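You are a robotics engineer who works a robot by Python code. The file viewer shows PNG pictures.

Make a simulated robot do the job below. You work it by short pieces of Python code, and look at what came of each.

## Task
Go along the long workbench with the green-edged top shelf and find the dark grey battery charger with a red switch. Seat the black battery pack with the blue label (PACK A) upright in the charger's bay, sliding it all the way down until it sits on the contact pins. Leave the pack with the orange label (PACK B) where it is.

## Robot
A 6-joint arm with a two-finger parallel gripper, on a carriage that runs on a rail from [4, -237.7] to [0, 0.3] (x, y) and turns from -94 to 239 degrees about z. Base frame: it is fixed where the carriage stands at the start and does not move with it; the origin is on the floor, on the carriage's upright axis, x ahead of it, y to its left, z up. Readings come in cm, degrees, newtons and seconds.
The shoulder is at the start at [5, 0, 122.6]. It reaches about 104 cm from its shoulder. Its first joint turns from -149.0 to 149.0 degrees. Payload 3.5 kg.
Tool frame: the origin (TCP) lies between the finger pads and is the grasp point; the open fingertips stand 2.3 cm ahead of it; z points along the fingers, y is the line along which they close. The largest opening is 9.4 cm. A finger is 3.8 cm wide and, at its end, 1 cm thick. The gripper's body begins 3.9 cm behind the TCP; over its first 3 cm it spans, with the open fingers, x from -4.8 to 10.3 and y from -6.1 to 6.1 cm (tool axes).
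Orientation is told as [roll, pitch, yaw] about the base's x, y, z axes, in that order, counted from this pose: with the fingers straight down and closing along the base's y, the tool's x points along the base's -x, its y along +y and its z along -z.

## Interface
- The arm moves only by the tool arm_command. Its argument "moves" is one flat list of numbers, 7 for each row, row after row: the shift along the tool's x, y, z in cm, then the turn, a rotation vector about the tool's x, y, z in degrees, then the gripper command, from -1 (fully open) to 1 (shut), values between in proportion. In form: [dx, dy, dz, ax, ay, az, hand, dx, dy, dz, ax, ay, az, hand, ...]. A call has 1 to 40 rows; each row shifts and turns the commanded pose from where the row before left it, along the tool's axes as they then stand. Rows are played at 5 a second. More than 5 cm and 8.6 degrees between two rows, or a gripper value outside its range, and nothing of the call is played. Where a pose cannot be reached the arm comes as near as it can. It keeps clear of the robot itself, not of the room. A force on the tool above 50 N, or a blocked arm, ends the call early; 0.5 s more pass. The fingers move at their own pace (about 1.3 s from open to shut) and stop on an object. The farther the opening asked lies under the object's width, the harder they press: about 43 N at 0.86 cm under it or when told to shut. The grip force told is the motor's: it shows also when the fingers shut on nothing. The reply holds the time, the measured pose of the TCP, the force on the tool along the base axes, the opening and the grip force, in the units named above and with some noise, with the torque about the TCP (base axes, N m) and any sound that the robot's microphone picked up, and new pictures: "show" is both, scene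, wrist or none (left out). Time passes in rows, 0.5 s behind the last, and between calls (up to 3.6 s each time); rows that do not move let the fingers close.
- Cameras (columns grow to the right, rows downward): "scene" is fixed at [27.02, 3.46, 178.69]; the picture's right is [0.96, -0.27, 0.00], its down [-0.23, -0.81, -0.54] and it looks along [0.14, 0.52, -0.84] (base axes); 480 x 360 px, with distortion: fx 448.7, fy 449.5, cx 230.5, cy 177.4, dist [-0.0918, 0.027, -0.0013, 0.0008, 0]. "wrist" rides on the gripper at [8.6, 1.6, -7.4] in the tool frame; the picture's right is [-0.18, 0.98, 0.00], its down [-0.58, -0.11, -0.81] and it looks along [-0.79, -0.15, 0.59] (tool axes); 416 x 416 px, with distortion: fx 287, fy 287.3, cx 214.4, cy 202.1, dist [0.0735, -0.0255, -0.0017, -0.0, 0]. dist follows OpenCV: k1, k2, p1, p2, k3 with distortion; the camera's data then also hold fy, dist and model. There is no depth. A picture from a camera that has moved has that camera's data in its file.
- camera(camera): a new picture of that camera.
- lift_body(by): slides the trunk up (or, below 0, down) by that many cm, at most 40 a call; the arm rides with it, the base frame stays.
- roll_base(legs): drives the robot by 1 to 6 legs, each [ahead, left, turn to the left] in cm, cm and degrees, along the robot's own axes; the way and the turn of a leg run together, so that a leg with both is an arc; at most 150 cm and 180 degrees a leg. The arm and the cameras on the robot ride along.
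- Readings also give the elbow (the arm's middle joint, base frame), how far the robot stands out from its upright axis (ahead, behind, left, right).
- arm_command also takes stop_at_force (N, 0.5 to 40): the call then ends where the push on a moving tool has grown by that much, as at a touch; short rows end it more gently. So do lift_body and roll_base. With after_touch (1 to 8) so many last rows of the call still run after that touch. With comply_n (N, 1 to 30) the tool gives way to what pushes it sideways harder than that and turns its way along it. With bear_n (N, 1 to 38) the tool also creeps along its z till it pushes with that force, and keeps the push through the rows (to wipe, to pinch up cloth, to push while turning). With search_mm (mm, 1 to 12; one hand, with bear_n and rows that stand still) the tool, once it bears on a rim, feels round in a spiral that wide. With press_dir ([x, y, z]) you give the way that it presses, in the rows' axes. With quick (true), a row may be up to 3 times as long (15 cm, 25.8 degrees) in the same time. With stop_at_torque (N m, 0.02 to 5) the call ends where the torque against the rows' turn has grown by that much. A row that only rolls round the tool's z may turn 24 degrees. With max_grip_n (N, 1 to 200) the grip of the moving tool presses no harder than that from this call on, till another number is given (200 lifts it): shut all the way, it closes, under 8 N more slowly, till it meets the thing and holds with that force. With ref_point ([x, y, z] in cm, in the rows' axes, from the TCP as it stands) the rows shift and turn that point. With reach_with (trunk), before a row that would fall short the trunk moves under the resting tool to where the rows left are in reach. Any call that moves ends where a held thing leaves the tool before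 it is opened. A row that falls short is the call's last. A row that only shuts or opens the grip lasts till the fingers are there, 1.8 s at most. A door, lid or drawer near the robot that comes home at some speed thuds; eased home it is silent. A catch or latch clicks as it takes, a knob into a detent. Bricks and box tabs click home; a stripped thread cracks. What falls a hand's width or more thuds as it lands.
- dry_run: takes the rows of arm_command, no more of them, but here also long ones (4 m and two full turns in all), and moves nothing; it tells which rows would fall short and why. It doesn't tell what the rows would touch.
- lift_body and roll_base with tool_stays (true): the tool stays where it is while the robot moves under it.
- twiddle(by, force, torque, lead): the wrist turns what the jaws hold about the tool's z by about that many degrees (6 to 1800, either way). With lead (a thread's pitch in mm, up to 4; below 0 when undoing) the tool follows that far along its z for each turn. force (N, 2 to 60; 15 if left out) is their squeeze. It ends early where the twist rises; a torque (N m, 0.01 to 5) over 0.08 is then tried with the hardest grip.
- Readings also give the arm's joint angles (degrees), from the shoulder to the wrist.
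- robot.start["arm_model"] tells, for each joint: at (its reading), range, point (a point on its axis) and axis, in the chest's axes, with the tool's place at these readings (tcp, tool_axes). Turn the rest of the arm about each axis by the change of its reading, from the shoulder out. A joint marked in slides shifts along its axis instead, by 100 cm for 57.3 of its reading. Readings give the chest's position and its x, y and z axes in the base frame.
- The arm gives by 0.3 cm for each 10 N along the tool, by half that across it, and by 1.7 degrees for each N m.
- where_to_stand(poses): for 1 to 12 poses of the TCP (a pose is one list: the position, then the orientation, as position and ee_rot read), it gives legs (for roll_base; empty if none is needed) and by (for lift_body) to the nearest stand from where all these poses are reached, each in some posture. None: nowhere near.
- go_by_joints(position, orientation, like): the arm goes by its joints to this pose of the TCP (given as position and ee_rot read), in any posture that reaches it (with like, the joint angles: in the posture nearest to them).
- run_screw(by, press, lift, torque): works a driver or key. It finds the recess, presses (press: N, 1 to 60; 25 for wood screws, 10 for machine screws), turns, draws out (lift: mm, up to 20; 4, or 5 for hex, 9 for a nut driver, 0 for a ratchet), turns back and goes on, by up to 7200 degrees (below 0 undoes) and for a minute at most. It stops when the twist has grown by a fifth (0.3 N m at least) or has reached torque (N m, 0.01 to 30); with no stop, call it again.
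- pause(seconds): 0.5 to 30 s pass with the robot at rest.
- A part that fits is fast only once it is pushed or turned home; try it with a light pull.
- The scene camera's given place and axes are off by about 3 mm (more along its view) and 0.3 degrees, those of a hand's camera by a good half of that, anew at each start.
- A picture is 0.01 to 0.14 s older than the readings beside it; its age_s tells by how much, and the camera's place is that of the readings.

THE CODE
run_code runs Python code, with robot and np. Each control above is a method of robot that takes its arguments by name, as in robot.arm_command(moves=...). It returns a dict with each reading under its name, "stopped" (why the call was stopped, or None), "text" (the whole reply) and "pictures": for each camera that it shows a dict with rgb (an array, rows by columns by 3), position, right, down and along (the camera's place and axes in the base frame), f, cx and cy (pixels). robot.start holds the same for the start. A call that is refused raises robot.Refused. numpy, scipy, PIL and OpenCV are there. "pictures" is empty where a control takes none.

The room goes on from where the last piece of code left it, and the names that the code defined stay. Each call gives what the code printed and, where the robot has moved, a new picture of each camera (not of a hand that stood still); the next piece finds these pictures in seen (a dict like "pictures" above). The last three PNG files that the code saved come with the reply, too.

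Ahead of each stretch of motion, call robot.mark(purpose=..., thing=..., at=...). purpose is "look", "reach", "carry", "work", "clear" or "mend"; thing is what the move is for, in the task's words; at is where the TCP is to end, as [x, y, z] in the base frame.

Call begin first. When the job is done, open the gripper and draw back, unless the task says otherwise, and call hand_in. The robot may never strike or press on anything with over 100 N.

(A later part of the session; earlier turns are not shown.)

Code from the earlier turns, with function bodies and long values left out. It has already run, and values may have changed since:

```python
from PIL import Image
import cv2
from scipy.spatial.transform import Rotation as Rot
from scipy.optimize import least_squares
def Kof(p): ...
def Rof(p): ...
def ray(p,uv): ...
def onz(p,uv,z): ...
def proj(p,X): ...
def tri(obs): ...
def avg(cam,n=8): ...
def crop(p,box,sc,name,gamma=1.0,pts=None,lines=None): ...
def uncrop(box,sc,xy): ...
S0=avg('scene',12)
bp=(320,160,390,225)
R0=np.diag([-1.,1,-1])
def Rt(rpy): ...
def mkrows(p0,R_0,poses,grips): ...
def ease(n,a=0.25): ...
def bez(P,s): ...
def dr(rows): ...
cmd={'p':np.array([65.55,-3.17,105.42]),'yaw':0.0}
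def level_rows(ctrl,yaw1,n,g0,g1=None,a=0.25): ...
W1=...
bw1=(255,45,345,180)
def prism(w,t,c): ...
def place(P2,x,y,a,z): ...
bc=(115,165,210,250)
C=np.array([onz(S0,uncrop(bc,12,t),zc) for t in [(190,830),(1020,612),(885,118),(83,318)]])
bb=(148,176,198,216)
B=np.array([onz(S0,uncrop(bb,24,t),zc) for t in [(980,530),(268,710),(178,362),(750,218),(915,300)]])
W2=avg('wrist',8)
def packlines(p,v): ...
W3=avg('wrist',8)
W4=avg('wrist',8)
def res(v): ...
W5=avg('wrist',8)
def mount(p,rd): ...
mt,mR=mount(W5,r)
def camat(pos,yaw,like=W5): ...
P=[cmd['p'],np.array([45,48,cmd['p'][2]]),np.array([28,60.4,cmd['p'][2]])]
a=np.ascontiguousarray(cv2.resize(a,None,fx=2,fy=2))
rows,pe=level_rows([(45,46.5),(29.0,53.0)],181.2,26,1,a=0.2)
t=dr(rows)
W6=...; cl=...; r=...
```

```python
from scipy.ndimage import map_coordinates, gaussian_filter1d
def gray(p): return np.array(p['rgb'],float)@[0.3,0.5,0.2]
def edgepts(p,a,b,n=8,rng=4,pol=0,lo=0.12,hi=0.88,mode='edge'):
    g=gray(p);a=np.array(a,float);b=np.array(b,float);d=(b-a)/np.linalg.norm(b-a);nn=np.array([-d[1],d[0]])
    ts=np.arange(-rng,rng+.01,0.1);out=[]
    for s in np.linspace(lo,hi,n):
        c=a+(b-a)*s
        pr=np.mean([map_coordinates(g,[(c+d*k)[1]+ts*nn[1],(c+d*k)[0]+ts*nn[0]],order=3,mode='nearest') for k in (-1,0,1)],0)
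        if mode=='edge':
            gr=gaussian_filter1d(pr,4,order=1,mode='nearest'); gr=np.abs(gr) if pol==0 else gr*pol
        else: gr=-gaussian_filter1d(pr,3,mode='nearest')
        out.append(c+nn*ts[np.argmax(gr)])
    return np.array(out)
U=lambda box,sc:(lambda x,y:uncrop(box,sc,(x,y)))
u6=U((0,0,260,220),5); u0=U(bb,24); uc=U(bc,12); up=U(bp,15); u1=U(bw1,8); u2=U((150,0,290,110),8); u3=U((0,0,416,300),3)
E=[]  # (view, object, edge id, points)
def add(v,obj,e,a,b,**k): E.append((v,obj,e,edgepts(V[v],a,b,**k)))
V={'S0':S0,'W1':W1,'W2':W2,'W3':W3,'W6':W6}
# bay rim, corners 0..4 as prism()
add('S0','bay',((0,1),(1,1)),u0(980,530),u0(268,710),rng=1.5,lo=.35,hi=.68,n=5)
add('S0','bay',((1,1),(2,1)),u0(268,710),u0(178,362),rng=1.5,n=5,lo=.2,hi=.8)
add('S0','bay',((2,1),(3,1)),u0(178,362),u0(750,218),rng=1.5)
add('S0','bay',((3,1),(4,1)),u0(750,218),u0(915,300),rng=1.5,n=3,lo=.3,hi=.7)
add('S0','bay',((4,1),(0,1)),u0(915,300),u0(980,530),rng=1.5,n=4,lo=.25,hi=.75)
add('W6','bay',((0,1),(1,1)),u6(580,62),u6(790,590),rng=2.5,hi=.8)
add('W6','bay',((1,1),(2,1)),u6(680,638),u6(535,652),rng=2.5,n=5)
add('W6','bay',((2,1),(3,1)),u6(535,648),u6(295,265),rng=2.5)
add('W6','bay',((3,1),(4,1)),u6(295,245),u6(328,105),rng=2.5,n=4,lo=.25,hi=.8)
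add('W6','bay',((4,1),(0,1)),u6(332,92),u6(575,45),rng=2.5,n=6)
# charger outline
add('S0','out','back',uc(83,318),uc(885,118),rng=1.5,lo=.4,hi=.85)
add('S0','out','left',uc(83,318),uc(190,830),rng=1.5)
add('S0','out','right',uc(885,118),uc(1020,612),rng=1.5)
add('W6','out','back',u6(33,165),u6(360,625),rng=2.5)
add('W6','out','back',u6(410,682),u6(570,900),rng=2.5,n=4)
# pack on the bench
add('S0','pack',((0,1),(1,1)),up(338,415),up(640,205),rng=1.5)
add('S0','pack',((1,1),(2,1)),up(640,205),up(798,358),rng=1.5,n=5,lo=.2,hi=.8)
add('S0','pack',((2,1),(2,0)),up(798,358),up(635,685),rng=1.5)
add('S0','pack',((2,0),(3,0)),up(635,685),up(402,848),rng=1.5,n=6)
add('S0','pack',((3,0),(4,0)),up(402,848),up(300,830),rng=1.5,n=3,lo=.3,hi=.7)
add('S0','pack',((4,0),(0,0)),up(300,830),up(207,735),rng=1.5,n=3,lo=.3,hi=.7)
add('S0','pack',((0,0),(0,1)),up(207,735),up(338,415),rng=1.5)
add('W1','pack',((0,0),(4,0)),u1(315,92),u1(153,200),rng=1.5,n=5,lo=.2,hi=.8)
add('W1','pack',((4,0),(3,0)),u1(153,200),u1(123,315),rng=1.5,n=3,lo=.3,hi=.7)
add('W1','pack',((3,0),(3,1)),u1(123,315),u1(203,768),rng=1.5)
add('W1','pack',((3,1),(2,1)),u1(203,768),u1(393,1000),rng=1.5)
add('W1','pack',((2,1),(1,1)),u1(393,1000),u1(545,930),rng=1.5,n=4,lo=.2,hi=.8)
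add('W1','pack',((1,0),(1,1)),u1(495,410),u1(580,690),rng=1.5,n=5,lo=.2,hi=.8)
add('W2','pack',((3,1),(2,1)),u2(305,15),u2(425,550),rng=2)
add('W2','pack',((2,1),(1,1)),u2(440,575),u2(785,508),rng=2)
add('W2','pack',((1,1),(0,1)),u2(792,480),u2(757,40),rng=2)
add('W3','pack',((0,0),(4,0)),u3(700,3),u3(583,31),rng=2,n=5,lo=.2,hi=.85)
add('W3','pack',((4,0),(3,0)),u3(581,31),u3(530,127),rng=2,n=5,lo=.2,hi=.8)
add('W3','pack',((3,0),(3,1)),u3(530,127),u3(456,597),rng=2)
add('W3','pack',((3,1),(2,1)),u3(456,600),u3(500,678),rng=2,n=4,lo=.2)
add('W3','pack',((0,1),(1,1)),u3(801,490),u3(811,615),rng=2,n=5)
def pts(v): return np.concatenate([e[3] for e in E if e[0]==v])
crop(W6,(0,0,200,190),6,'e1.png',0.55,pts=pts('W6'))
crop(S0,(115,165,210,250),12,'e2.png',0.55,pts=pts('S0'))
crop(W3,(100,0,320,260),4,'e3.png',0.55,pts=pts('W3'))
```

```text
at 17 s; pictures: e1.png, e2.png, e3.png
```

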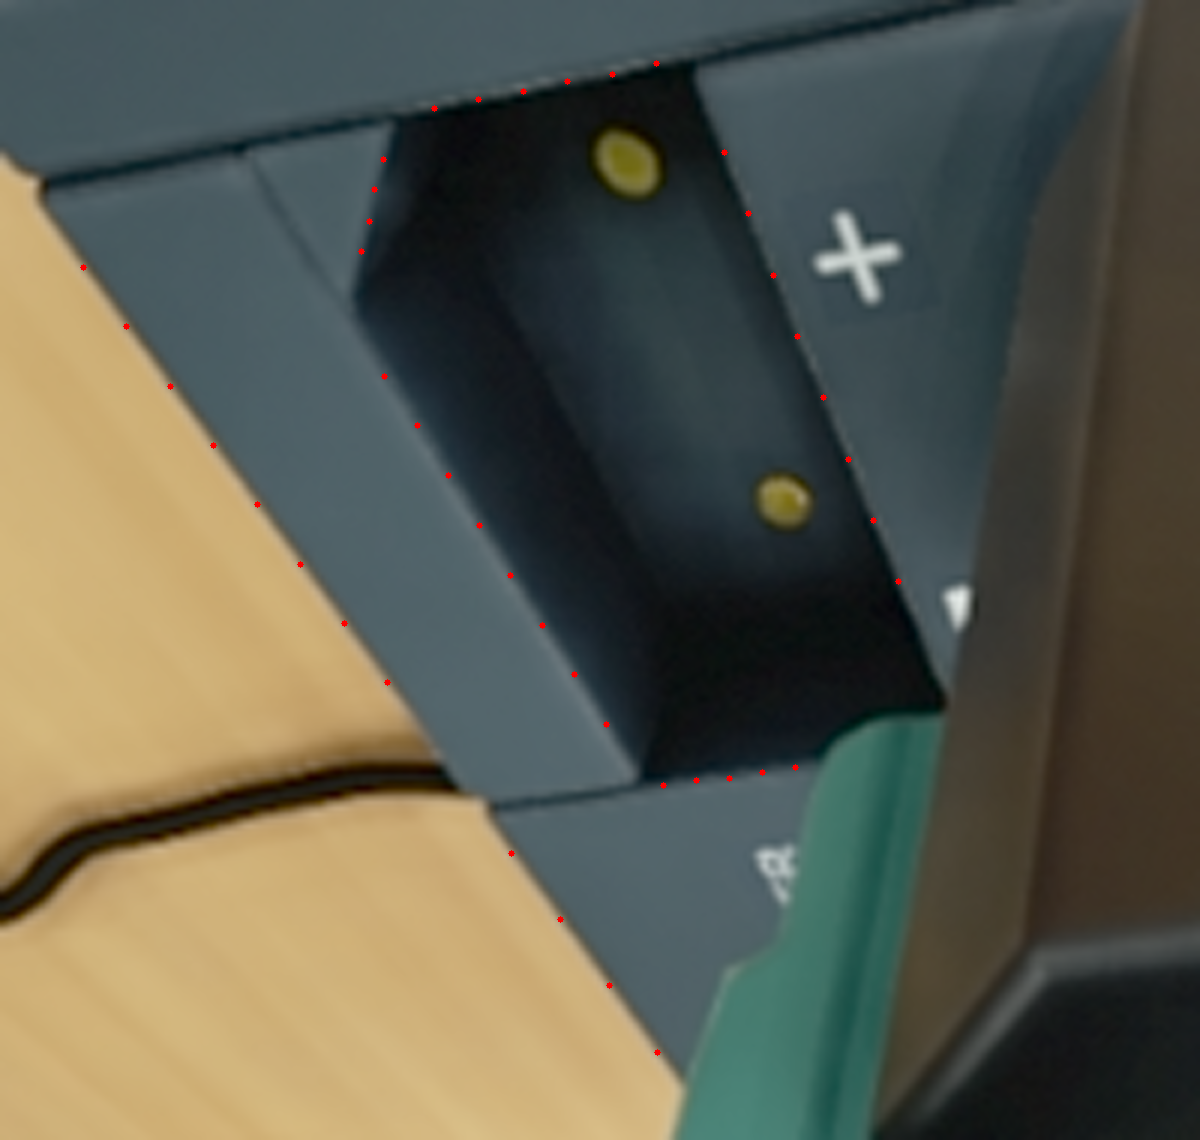

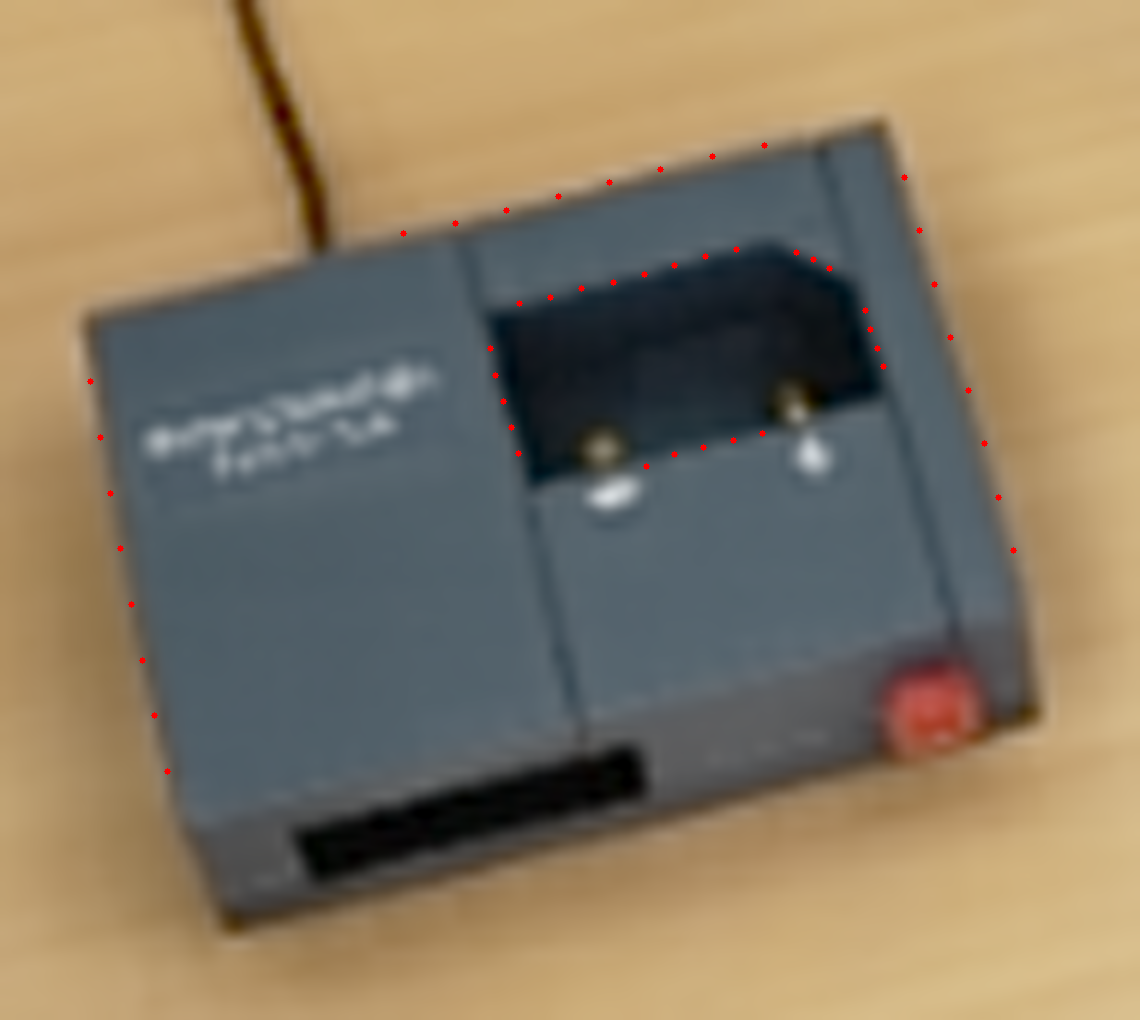

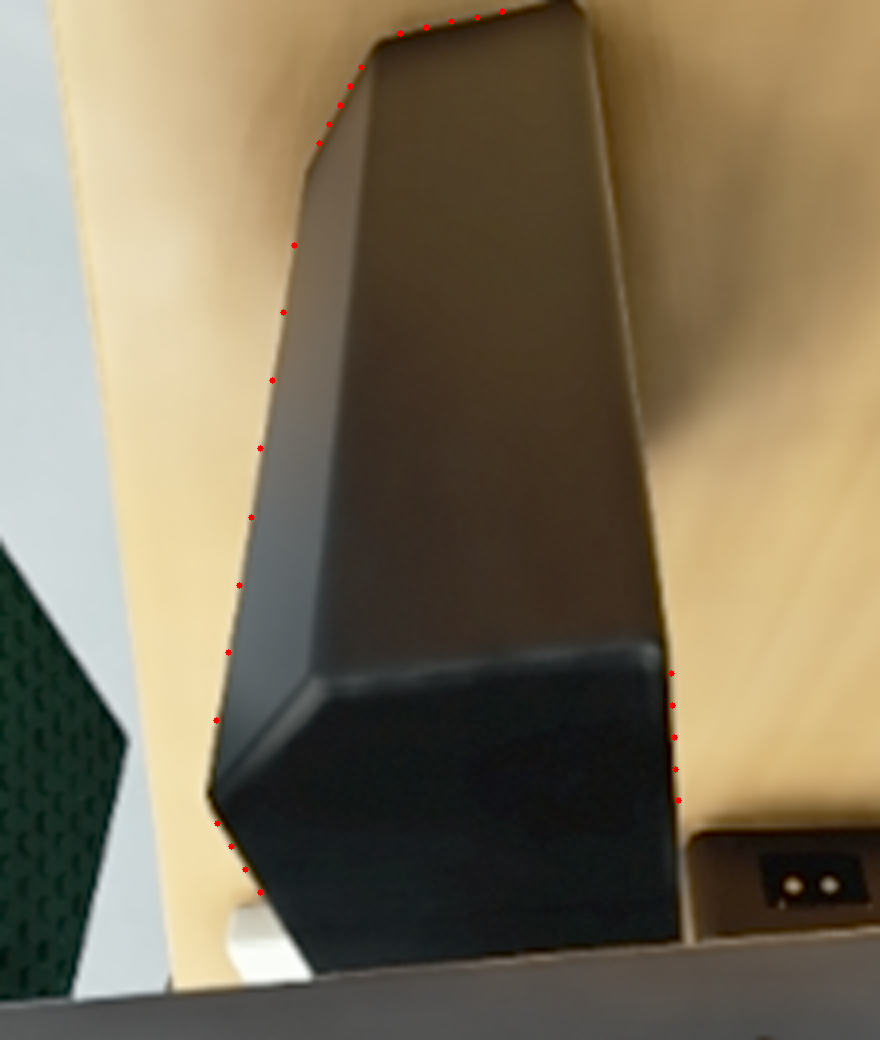

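```python
V['W5']=W5; V['W4']=W4
u5=U((0,0,416,416),2)
add('W5','held',((4,0),(3,0)),u5(378,2),u5(346,68),rng=2,n=4,lo=.3,hi=.8)
add('W5','held',((3,0),(3,1)),u5(346,70),u5(315,235),rng=2,n=6)
add('W5','held',((0,0),(0,1)),u5(491,5),u5(519,200),rng=2,n=6)
add('W5','held',((4,1),(0,1)),u5(350,322),u5(515,304),rng=3,n=6)
add('W5','held',((4,1),(3,1)),u5(345,325),u5(297,383),rng=3,n=3,lo=.3,hi=.7)
crop(W5,(100,0,320,260),4,'e3.png',0.55,pts=pts('W5'))
PF=[('plus','S0',u0(835,648)),('plus','W6',u6(714,214)),('pin1','S0',u0(797,545)),('pin1','W6',u6(523,135)),('pin2','S0',u0(412,635)),('pin2','W6',u6(653,417))]
mt0=np.array([8.62,1.58,-7.4])
def undist(p,uv): return cv2.undistortPointsIter(np.array(uv,float).reshape(-1,1,2),Kof(p),np.array(p['dist'],float),None,None,(3,50,1e-9))[:,0]
def solve(verbose=True):
    names=[v for v in V if v[0]=='W']
    par={'sc':np.zeros(6),'wm':np.zeros(6),'pack':np.array([70.3,48.1,199.8,80,10.2,6.8,3.8,1.2]),'bay':np.array([28,60.5,1.2,84.7,7.3,4.2,1.4]),
         'out':np.array([-11.7,5.2,4.4,-7.7]),'held':np.zeros(3),'bias':np.zeros(2)}
    for v in names: par[v]=np.zeros(6)
    for n_ in sorted({f[0] for f in PF}):
        ob=[(V[v],uv) for m,v,uv in PF if m==n_]; par[n_]=tri(ob)[0]
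    keys=list(par);sz=[len(par[k]) for k in keys]
    un=lambda x:dict(zip(keys,np.split(x,np.cumsum(sz)[:-1])))
    EN=[undist(V[e[0]],e[3]) for e in E]; PN=[undist(V[f[1]],[f[2]])[0] for f in PF]
    rv=lambda w:Rot.from_rotvec(w,degrees=True).as_matrix()
    def tool(P,v):
        p=V[v];Rc=Rof(p);R=Rc.T@mR; t=p['position']-R@mt0
        return t+P[v][:3], rv(P[v][3:])@R
    def cam(P,v):
        p=V[v]
        if v[0]=='S': return p['position']+P['sc'][:3], Rof(p)@rv(P['sc'][3:])
        t,R=tool(P,v); return t+R@(mt0+P['wm'][:3]), mR@rv(P['wm'][3:])@R.T
    def f(x):
        P=un(x);r=[];cams={v:cam(P,v) for v in V}
        px,py,pa,pz,ph,pw,pt,pc=P['pack'];bx,by,ba,bz,bw_,bt,bc_=P['bay'];xl,xr,yb,yf=P['out']
        for (v,obj,e,_),N in zip(E,EN):
            if obj=='pack': A=[place(prism(pw,pt,pc),px,py,pa,pz+ph*k)[i] for i,k in e]
            elif obj=='bay': A=[place(prism(bw_,bt,bc_),bx,by,ba,bz)[i] for i,k in e]
            elif obj=='out': A=place(np.array({'back':[[xl,yb],[xr,yb]],'left':[[xl,yb],[xl,yf]],'right':[[xr,yb],[xr,yf]],'front':[[xl,yf],[xr,yf]]}[e]),bx,by,ba,bz)
            else:
                t,R=tool(P,v);Q=prism(pw,pt,pc);hx,hy,hz=P['held']
                A=[t+R@np.array([Q[i][0]+hx,-Q[i][1]+hy,8.2+hz-ph*k]) for i,k in e]
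            o,Rc=cams[v];l=np.cross(Rc@(A[0]-o),Rc@(A[1]-o));l/=np.hypot(l[0],l[1])
            d=(N@l[:2]+l[2])*V[v]['f']
            sig=0.35 if v[0]=='S' else (0.8 if v in('W1','W2') else 1.2)
            r+=list(d/sig/np.sqrt(len(d)/2))
        for (m,v,_),N in zip(PF,PN):
            o,Rc=cams[v];c=Rc@(P[m]-o);r+=list((c[:2]/c[2]-N)*V[v]['f']/(0.4 if v[0]=='S' else 0.7))
        for m in P:
            if m in('plus',) or m.startswith('top'): r.append((P[m][2]-bz)/0.04)
        r+=list(P['sc']/[.3,.3,.4,.25,.25,.25])+list(P['wm']/[.15,.15,.2,.17,.17,.17])+list(P['bias'])
        for v in names: r+=list(P[v]/[.08,.08,.08,.06,.06,.06])
        t,R=tool(P,'W4');q=R.T@(np.array([px,py,pz])-t)
        r+=[(P['held'][0]-q[0])/.05,(P['held'][2]+8.2-q[2])/.05,P['held'][1]/.03,(bz-pz-4.7)/.3]
        return np.array(r)
    o=least_squares(f,np.concatenate([par[k] for k in keys]));P=un(o.x)
    sd=un(np.sqrt(np.diag(np.linalg.inv(o.jac.T@o.jac))))
    if verbose:
        print('chi2',2*o.cost,len(o.fun)-len(o.x))
        for k in keys: print(k,P[k],'+-',sd[k])
    return P,tool,cam
P,tool,camf=solve()
print('tool now',tool(P,'W6')[0],Rot.from_matrix(tool(P,'W6')[1]@R0).as_euler('xyz',degrees=True))
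```

```text
chi2 21.411613766047516 228
sc [ 0.02 -0.01  0.06 -0.07  0.12 -0.07] +- [0.26 0.26 0.33 0.14 0.13 0.15]
wm [ 0.08 -0.07  0.01  0.15 -0.01 -0.02] +- [0.08 0.05 0.19 0.12 0.14 0.15]
pack [ 70.25  48.05 200.17  80.13  10.15   6.85   3.69   1.33] +- [0.1  0.07 0.57 0.3  0.15 0.09 0.04 0.05]
bay [28.17 60.35  1.15 85.19  7.54  4.35  1.49] +- [0.12 0.14 0.52 0.31 0.08 0.08 0.08]
out [ -11.74    5.26    4.47 -756.54] +- [1.29e-01 7.84e-02 6.86e-02 4.82e+08]
held [ 0.16 -0.   -0.16] +- [0.11 0.03 0.3 ]
bias [-0.  0.] +- [1. 1.]
W1 [-0.   -0.03  0.02 -0.   -0.   -0.  ] +- [0.07 0.06 0.07 0.06 0.06 0.06]
W2 [-0.02 -0.04 -0.03 -0.01  0.    0.  ] +- [0.07 0.06 0.08 0.06 0.06 0.06]
W3 [-0.02  0.03  0.01  0.    0.01  0.  ] +- [0.06 0.06 0.06 0.06 0.06 0.06]
W6 [ 0.01  0.02 -0.02  0.   -0.    0.  ] +- [0.08 0.08 0.08 0.06 0.06 0.06]
W5 [-0. -0.  0.  0.  0.  0.] +- [0.08 0.08 0.08 0.06 0.06 0.06]
W4 [ 0.03  0.01  0.01  0.   -0.    0.  ] +- [0.07 0.08 0.07 0.06 0.06 0.06]
pin1 [30.17 60.39 82.2 ] +- [0.14 0.18 0.43]
pin2 [26.12 60.36 82.13] +- [0.16 0.16 0.37]
plus [30.15 57.35 85.19] +- [0.11 0.12 0.31]
tool now [29.1  53.15 95.77] [   0.34   -0.19 -178.87]
at 17 s; pictures: e3.png
```

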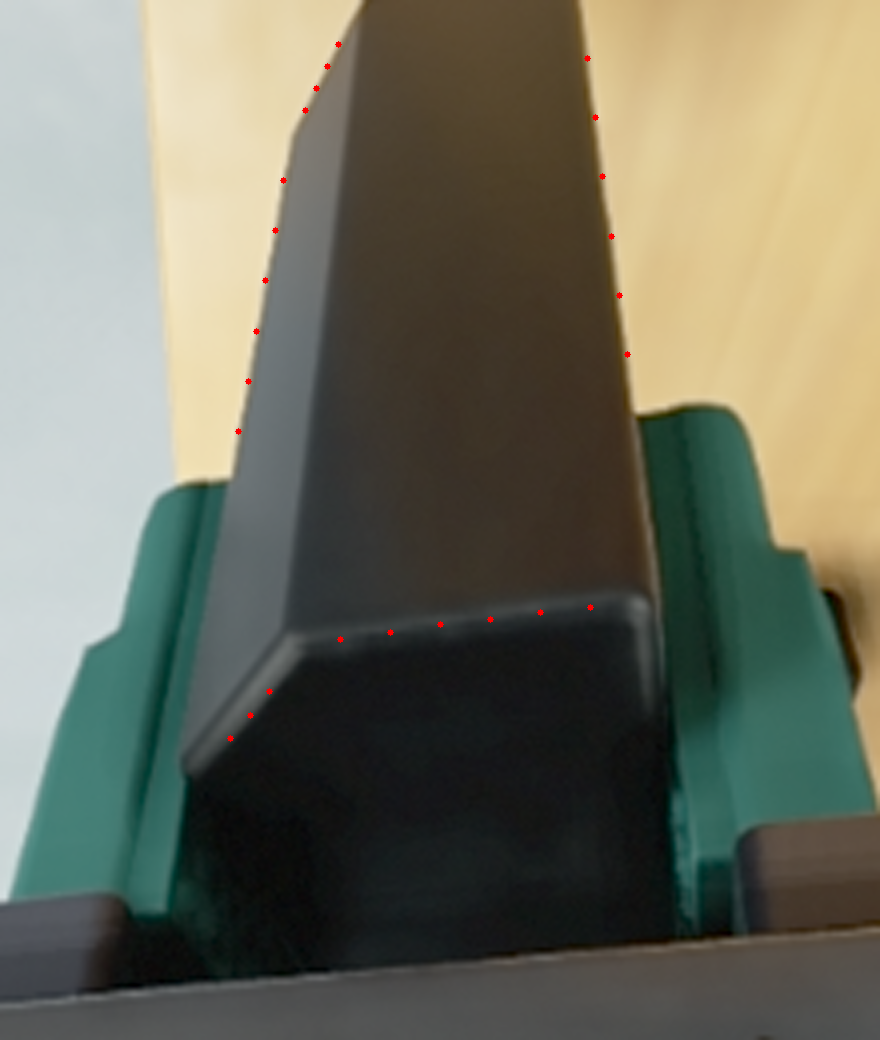

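```python
rows,pe=level_rows([(27.97,60.38)],181.2,6,1,a=0.35)
r=robot.arm_command(moves=rows); print(r['text'])
cmd['p']=pe; r7=r
W7=avg('wrist',10); S7=avg('scene',10)
print(W7['position'])
bx,by,ba,bz,bw_,bt,bc_=P['bay'];xl,xr,yb,_=P['out']
B=place(prism(bw_,bt,bc_),bx,by,ba,bz);C=place(np.array([[xl,yb-12.1],[xr,yb-12.1],[xr,yb],[xl,yb]]),bx,by,ba,bz)
crop(W7,(100,0,380,220),4.5,'w7.png',0.55,lines=[cl(W7,B),cl(W7,C)],pts=proj(W7,P['plus']))
crop(S7,(110,130,240,260),8,'s7.png',0.6,lines=[cl(S7,B)])
```

```text
clock: 19.2
position: [27.88, 60.4, 95.7]
ee_rot: [0.1, -0.2, -179.0]
force: [0.0, -0.3, -3.0]
ft_torque: [-0.01, -0.01, 0.0]
grip_width: 3.78
grip_force: 43.3
joint angles: [-69.2, 0.0, 7.0, 7.0, 0.1, -90.1, -112.0]
elbow: [24.39, 51.42, 112.83]
joints allow a turn about the tool's z of: [280.0, -60.0]
trunk travel left (down, up): [-65.4, 31.6]
robot x, y, heading: [-0.01, -0.18, -0.1]
stands out: [39.5, 21.8, 65.2, 258.9]
chest position: [-0.06, 0.05, 113.15]
chest axes: [[1.0, 0.0, -0.0001], [0.0, 1.0, -0.0002], [0.0001, 0.0002, 1.0]]
[ 36.8   58.87 103.23]
at 19 s; pictures: scene, wrist, w7.png, s7.png
```

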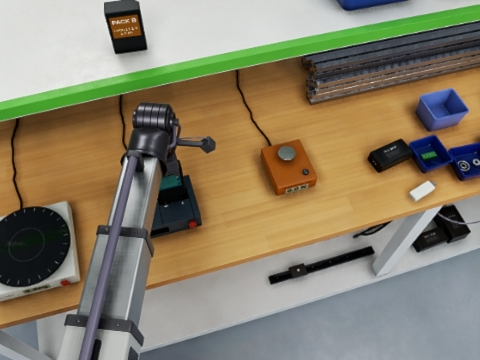

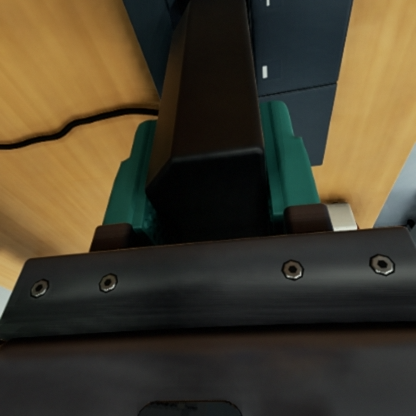

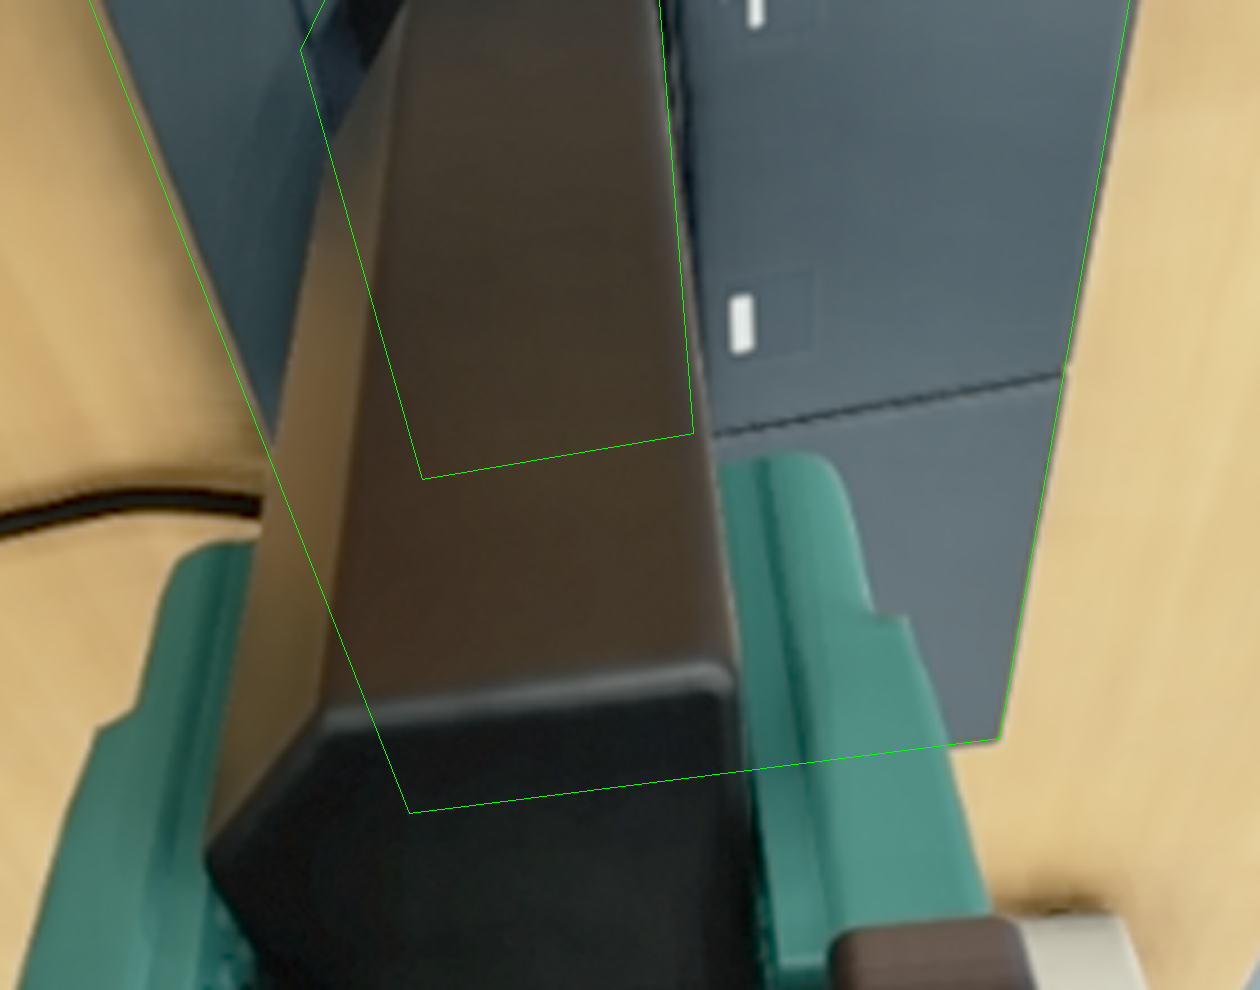

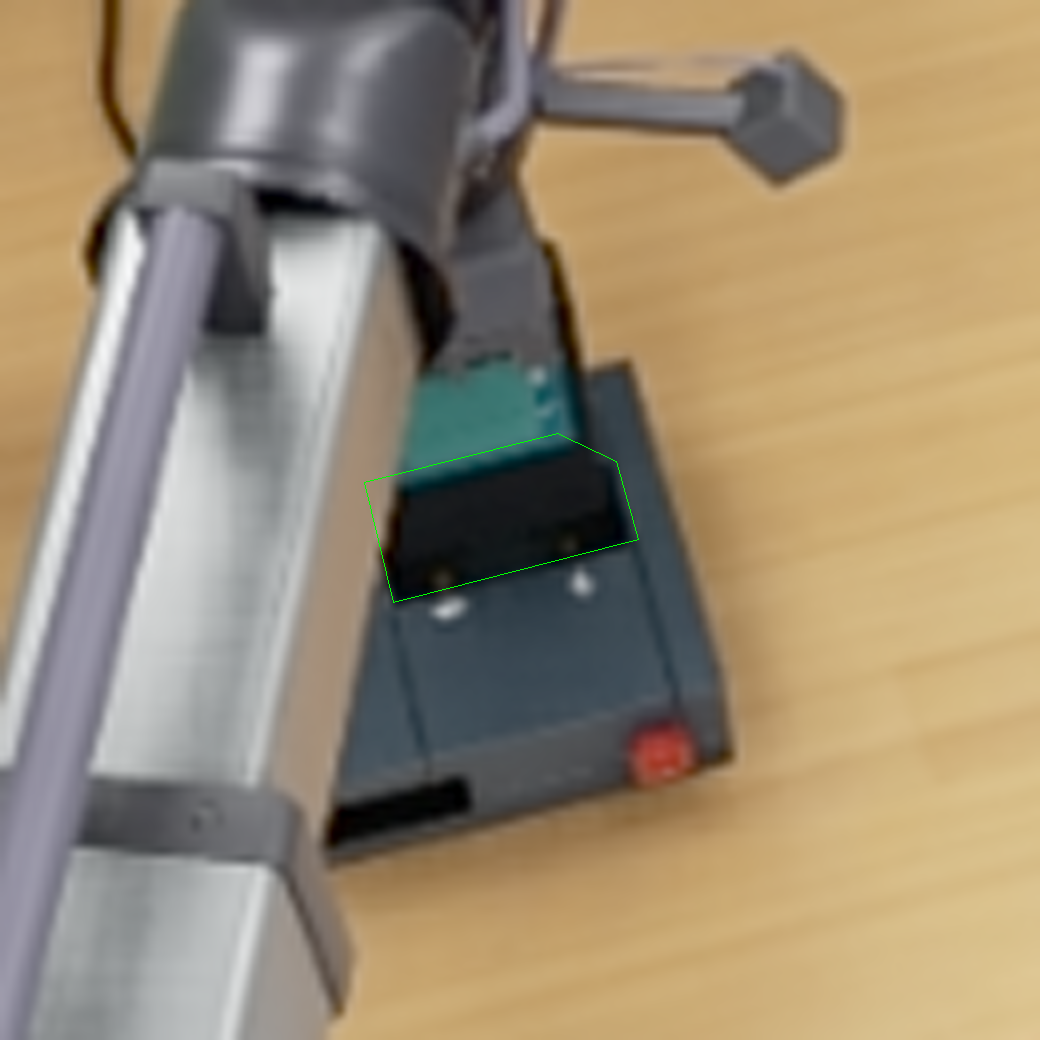

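```python
V['W7']=W7
u7=U((100,0,380,220),4.5)
add('W7','out','back',u7(103,5),u7(272,430),rng=2.5)
add('W7','out','front',u7(1138,5),u7(1002,738),rng=2.5)
add('W7','out','left',u7(1000,742),u7(950,747),rng=2.5,n=3,lo=.3,hi=.7)
add('W7','bay',((0,1),(1,1)),u7(682,10),u7(700,280),rng=1.5,n=5)
E.append(('W7','bay',((1,1),(2,1)),edgepts(W7,u7(720,434),u7(1060,376),rng=2.5,mode='line')+[0,0.4]))
PF+=[('topminus','S0',u0(436,720)),('topminus','W7',u7(742,324))]
crop(W7,(100,0,380,220),4.5,'w7.png',0.55,pts=pts('W7'))
P,tool,camf=solve()
t,R=tool(P,'W7');hx,hy,hz=P['held'];foot=t+R@np.array([hx,hy,8.2+hz])
print('tool',t,Rot.from_matrix(R@R0).as_euler('xyz',degrees=True),'foot',foot,'bay-foot',P['bay'][[0,1,3]]-foot)
```

```text
chi2 25.943823860309735 262
sc [ 0.05  0.01 -0.05 -0.09  0.16 -0.09] +- [0.25 0.26 0.32 0.14 0.13 0.14]
wm [ 0.07 -0.07 -0.01  0.14  0.03 -0.02] +- [0.08 0.04 0.19 0.12 0.14 0.15]
pack [ 70.26  48.04 200.21  80.25  10.09   6.86   3.68   1.33] +- [0.1  0.07 0.57 0.29 0.15 0.09 0.04 0.05]
bay [28.24 60.2   1.19 85.43  7.5   4.35  1.48] +- [0.1  0.09 0.42 0.26 0.07 0.07 0.08]
out [-11.69   5.24   4.47  -7.38] +- [0.08 0.07 0.06 0.1 ]
held [ 0.16 -0.   -0.27] +- [0.11 0.03 0.29]
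bias [-0. -0.] +- [1. 1.]
W1 [-0.   -0.02  0.02 -0.   -0.   -0.  ] +- [0.07 0.06 0.07 0.06 0.06 0.06]
W2 [-0.02 -0.04 -0.03 -0.01  0.    0.  ] +- [0.07 0.06 0.08 0.06 0.06 0.06]
W3 [-0.02  0.02  0.02  0.    0.01  0.  ] +- [0.06 0.06 0.06 0.06 0.06 0.06]
W6 [ 0.02 -0.03 -0.    0.   -0.   -0.  ] +- [0.07 0.06 0.07 0.06 0.06 0.06]
W5 [-0. -0.  0.  0.  0. -0.] +- [0.08 0.08 0.08 0.06 0.06 0.06]
W4 [ 0.03  0.01  0.01  0.   -0.    0.  ] +- [0.07 0.08 0.07 0.06 0.06 0.06]
W7 [-0.01  0.06 -0.02  0.    0.    0.  ] +- [0.07 0.07 0.07 0.06 0.06 0.06]
pin1 [30.23 60.24 82.47] +- [0.13 0.15 0.39]
pin2 [26.2  60.24 82.36] +- [0.14 0.13 0.34]
plus [30.22 57.24 85.43] +- [0.1  0.09 0.26]
topminus [26.26 57.44 85.44] +- [0.11 0.09 0.26]
tool [28.12 60.31 95.83] [   0.24   -0.13 -178.89] foot [28.26 60.28 87.9 ] bay-foot [-0.02 -0.09 -2.47]
at 19 s; pictures: w7.png
```

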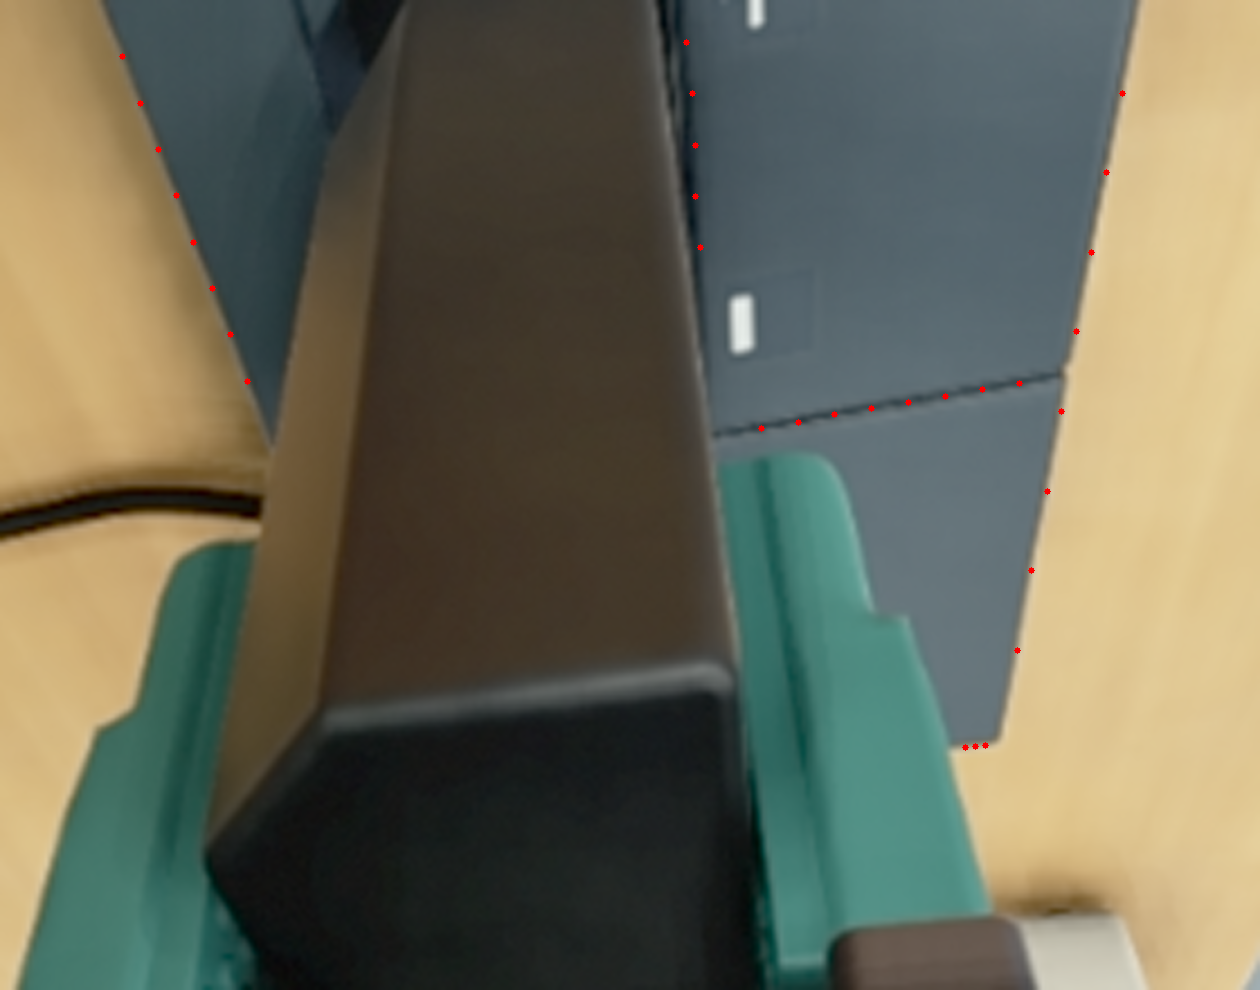

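```python
robot.mark(purpose='carry',thing='black battery pack with the blue label (PACK A) into the charger\'s bay',at=[28.0,60.35,90.1])
r=robot.lift_body(by=-6.6,stop_at_force=8); print(r['text'], r['stopped'])
r8=r
W8=avg('wrist',8); S8=avg('scene',8)
print(W8['position'])
crop(W8,(100,0,380,220),4.5,'w8.png',0.55,lines=[cl(W8,B),cl(W8,C)])
crop(S8,(110,130,240,260),8,'s8.png',0.6,lines=[cl(S8,B),cl(S8,C)])
```

```text
clock: 22.9
position: [27.89, 60.41, 90.82]
ee_rot: [0.0, 0.0, -178.9]
force: [-0.9, -3.1, 21.3]
ft_torque: [-0.06, -0.01, -0.07]
grip_width: 3.78
grip_force: 42.9
joint angles: [-69.2, 0.0, 7.1, 7.1, 0.0, -90.0, -111.9]
elbow: [24.36, 50.95, 107.92]
trunk travel left (down, up): [-60.3, 36.7]
robot x, y, heading: [-0.01, -0.19, -0.1]
stands out: [39.5, 21.9, 65.2, 258.8]
chest position: [-0.01, -0.15, 107.93]
chest axes: [[1.0, 0.0, 0.0006], [0.0, 1.0, 0.0013], [-0.0006, -0.0013, 1.0]]
stopped: the force on the tool changed by as much as was asked; the commanded pose is now the measured one the force on the tool changed by as much as was asked; the commanded pose is now the measured one
[36.65 58.95 98.29]
at 23 s; pictures: scene, wrist, w8.png, s8.png
```

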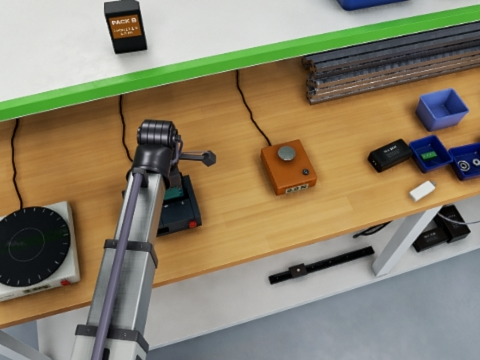

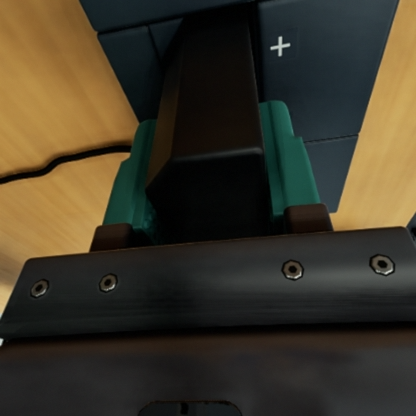

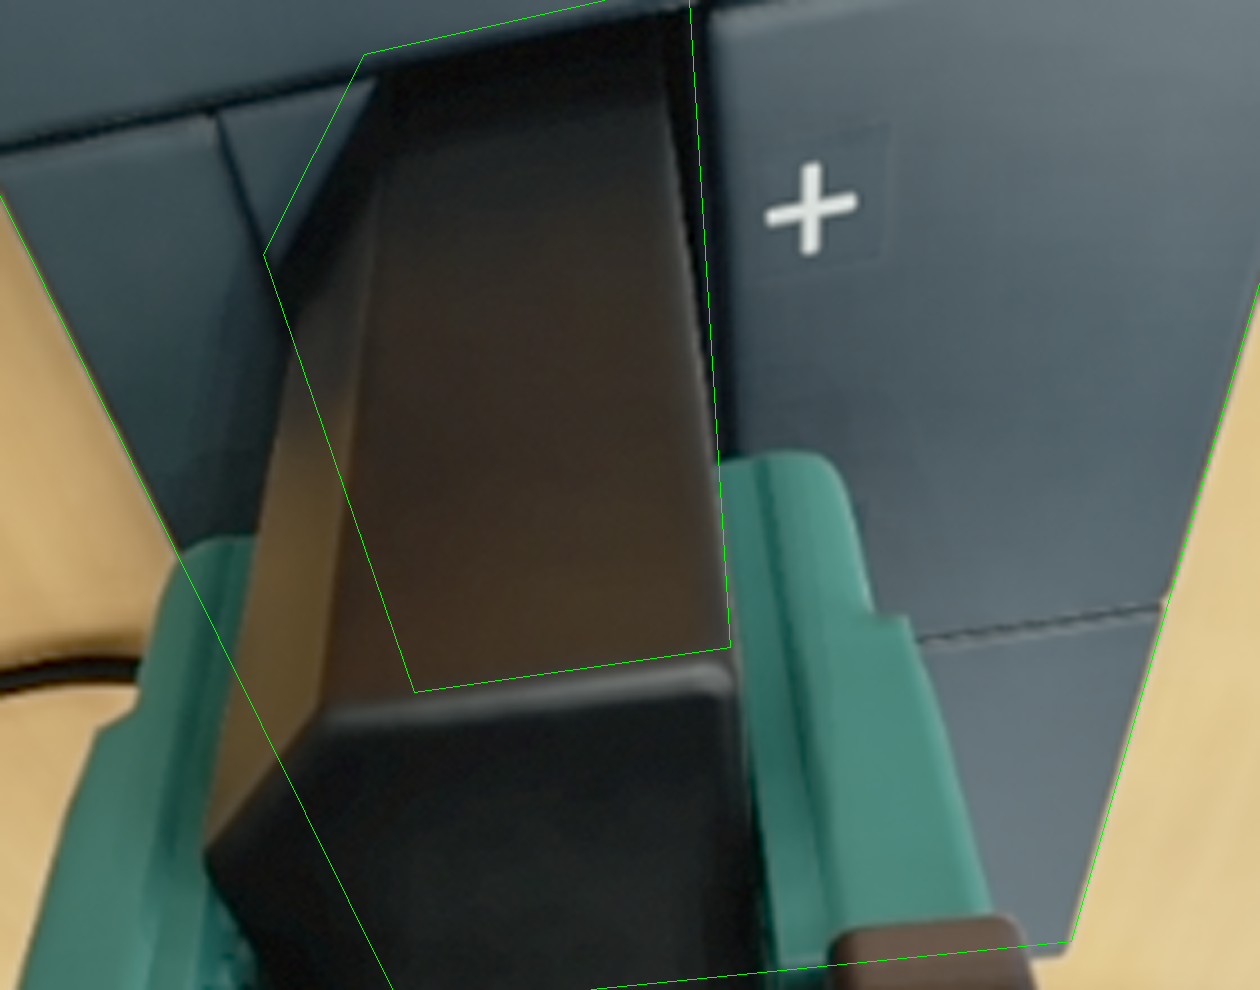

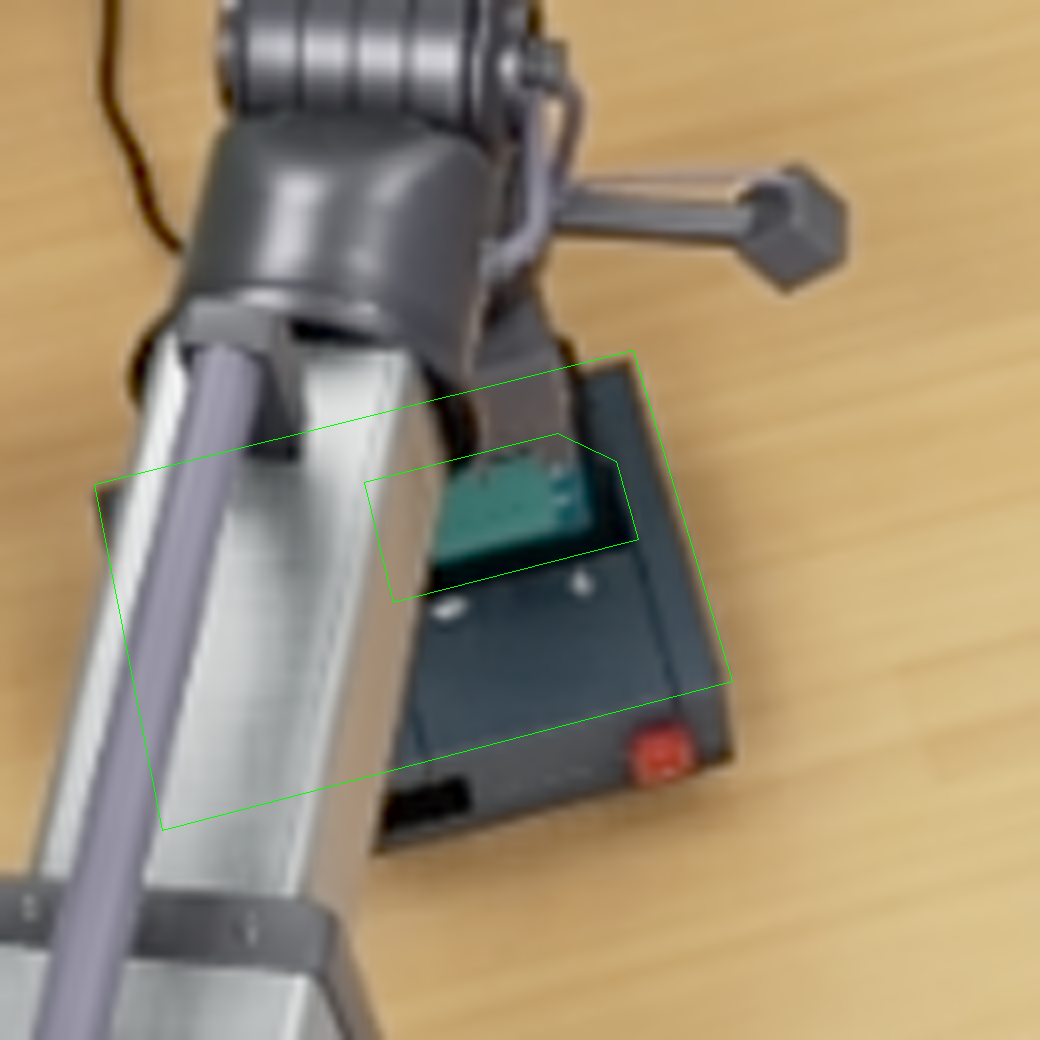

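```python
o6,R6=camf(P,'W6'); q6=dict(W6); q6['position']=o6; q6['right'],q6['down'],q6['along']=R6
bx,by,ba,bz,bw_,bt,bc_=P['bay']
W6b=dict(W6); W6b['rgb']=np.clip(W6['rgb']*3.0,0,255)
box=(50,0,170,140)
crop(W6b,box,8,'f0.png',0.6)
crop(W6b,box,8,'f1.png',0.6,lines=[cl(q6,place(prism(bw_-.15,bt-.15,bc_),bx,by,ba,bz-d)) for d in (0,2.5,3.5)])
a=W6['rgb'][15:40,92:117];b=W6['rgb'][71:96,118:143]
Image.fromarray(np.clip((np.concatenate([a,b],1)/255)**0.6*300,0,255).astype(np.uint8)).resize((1200,600),Image.BICUBIC).save('f2.png')
```

```text
at 23 s; pictures: f0.png, f1.png, f2.png
```

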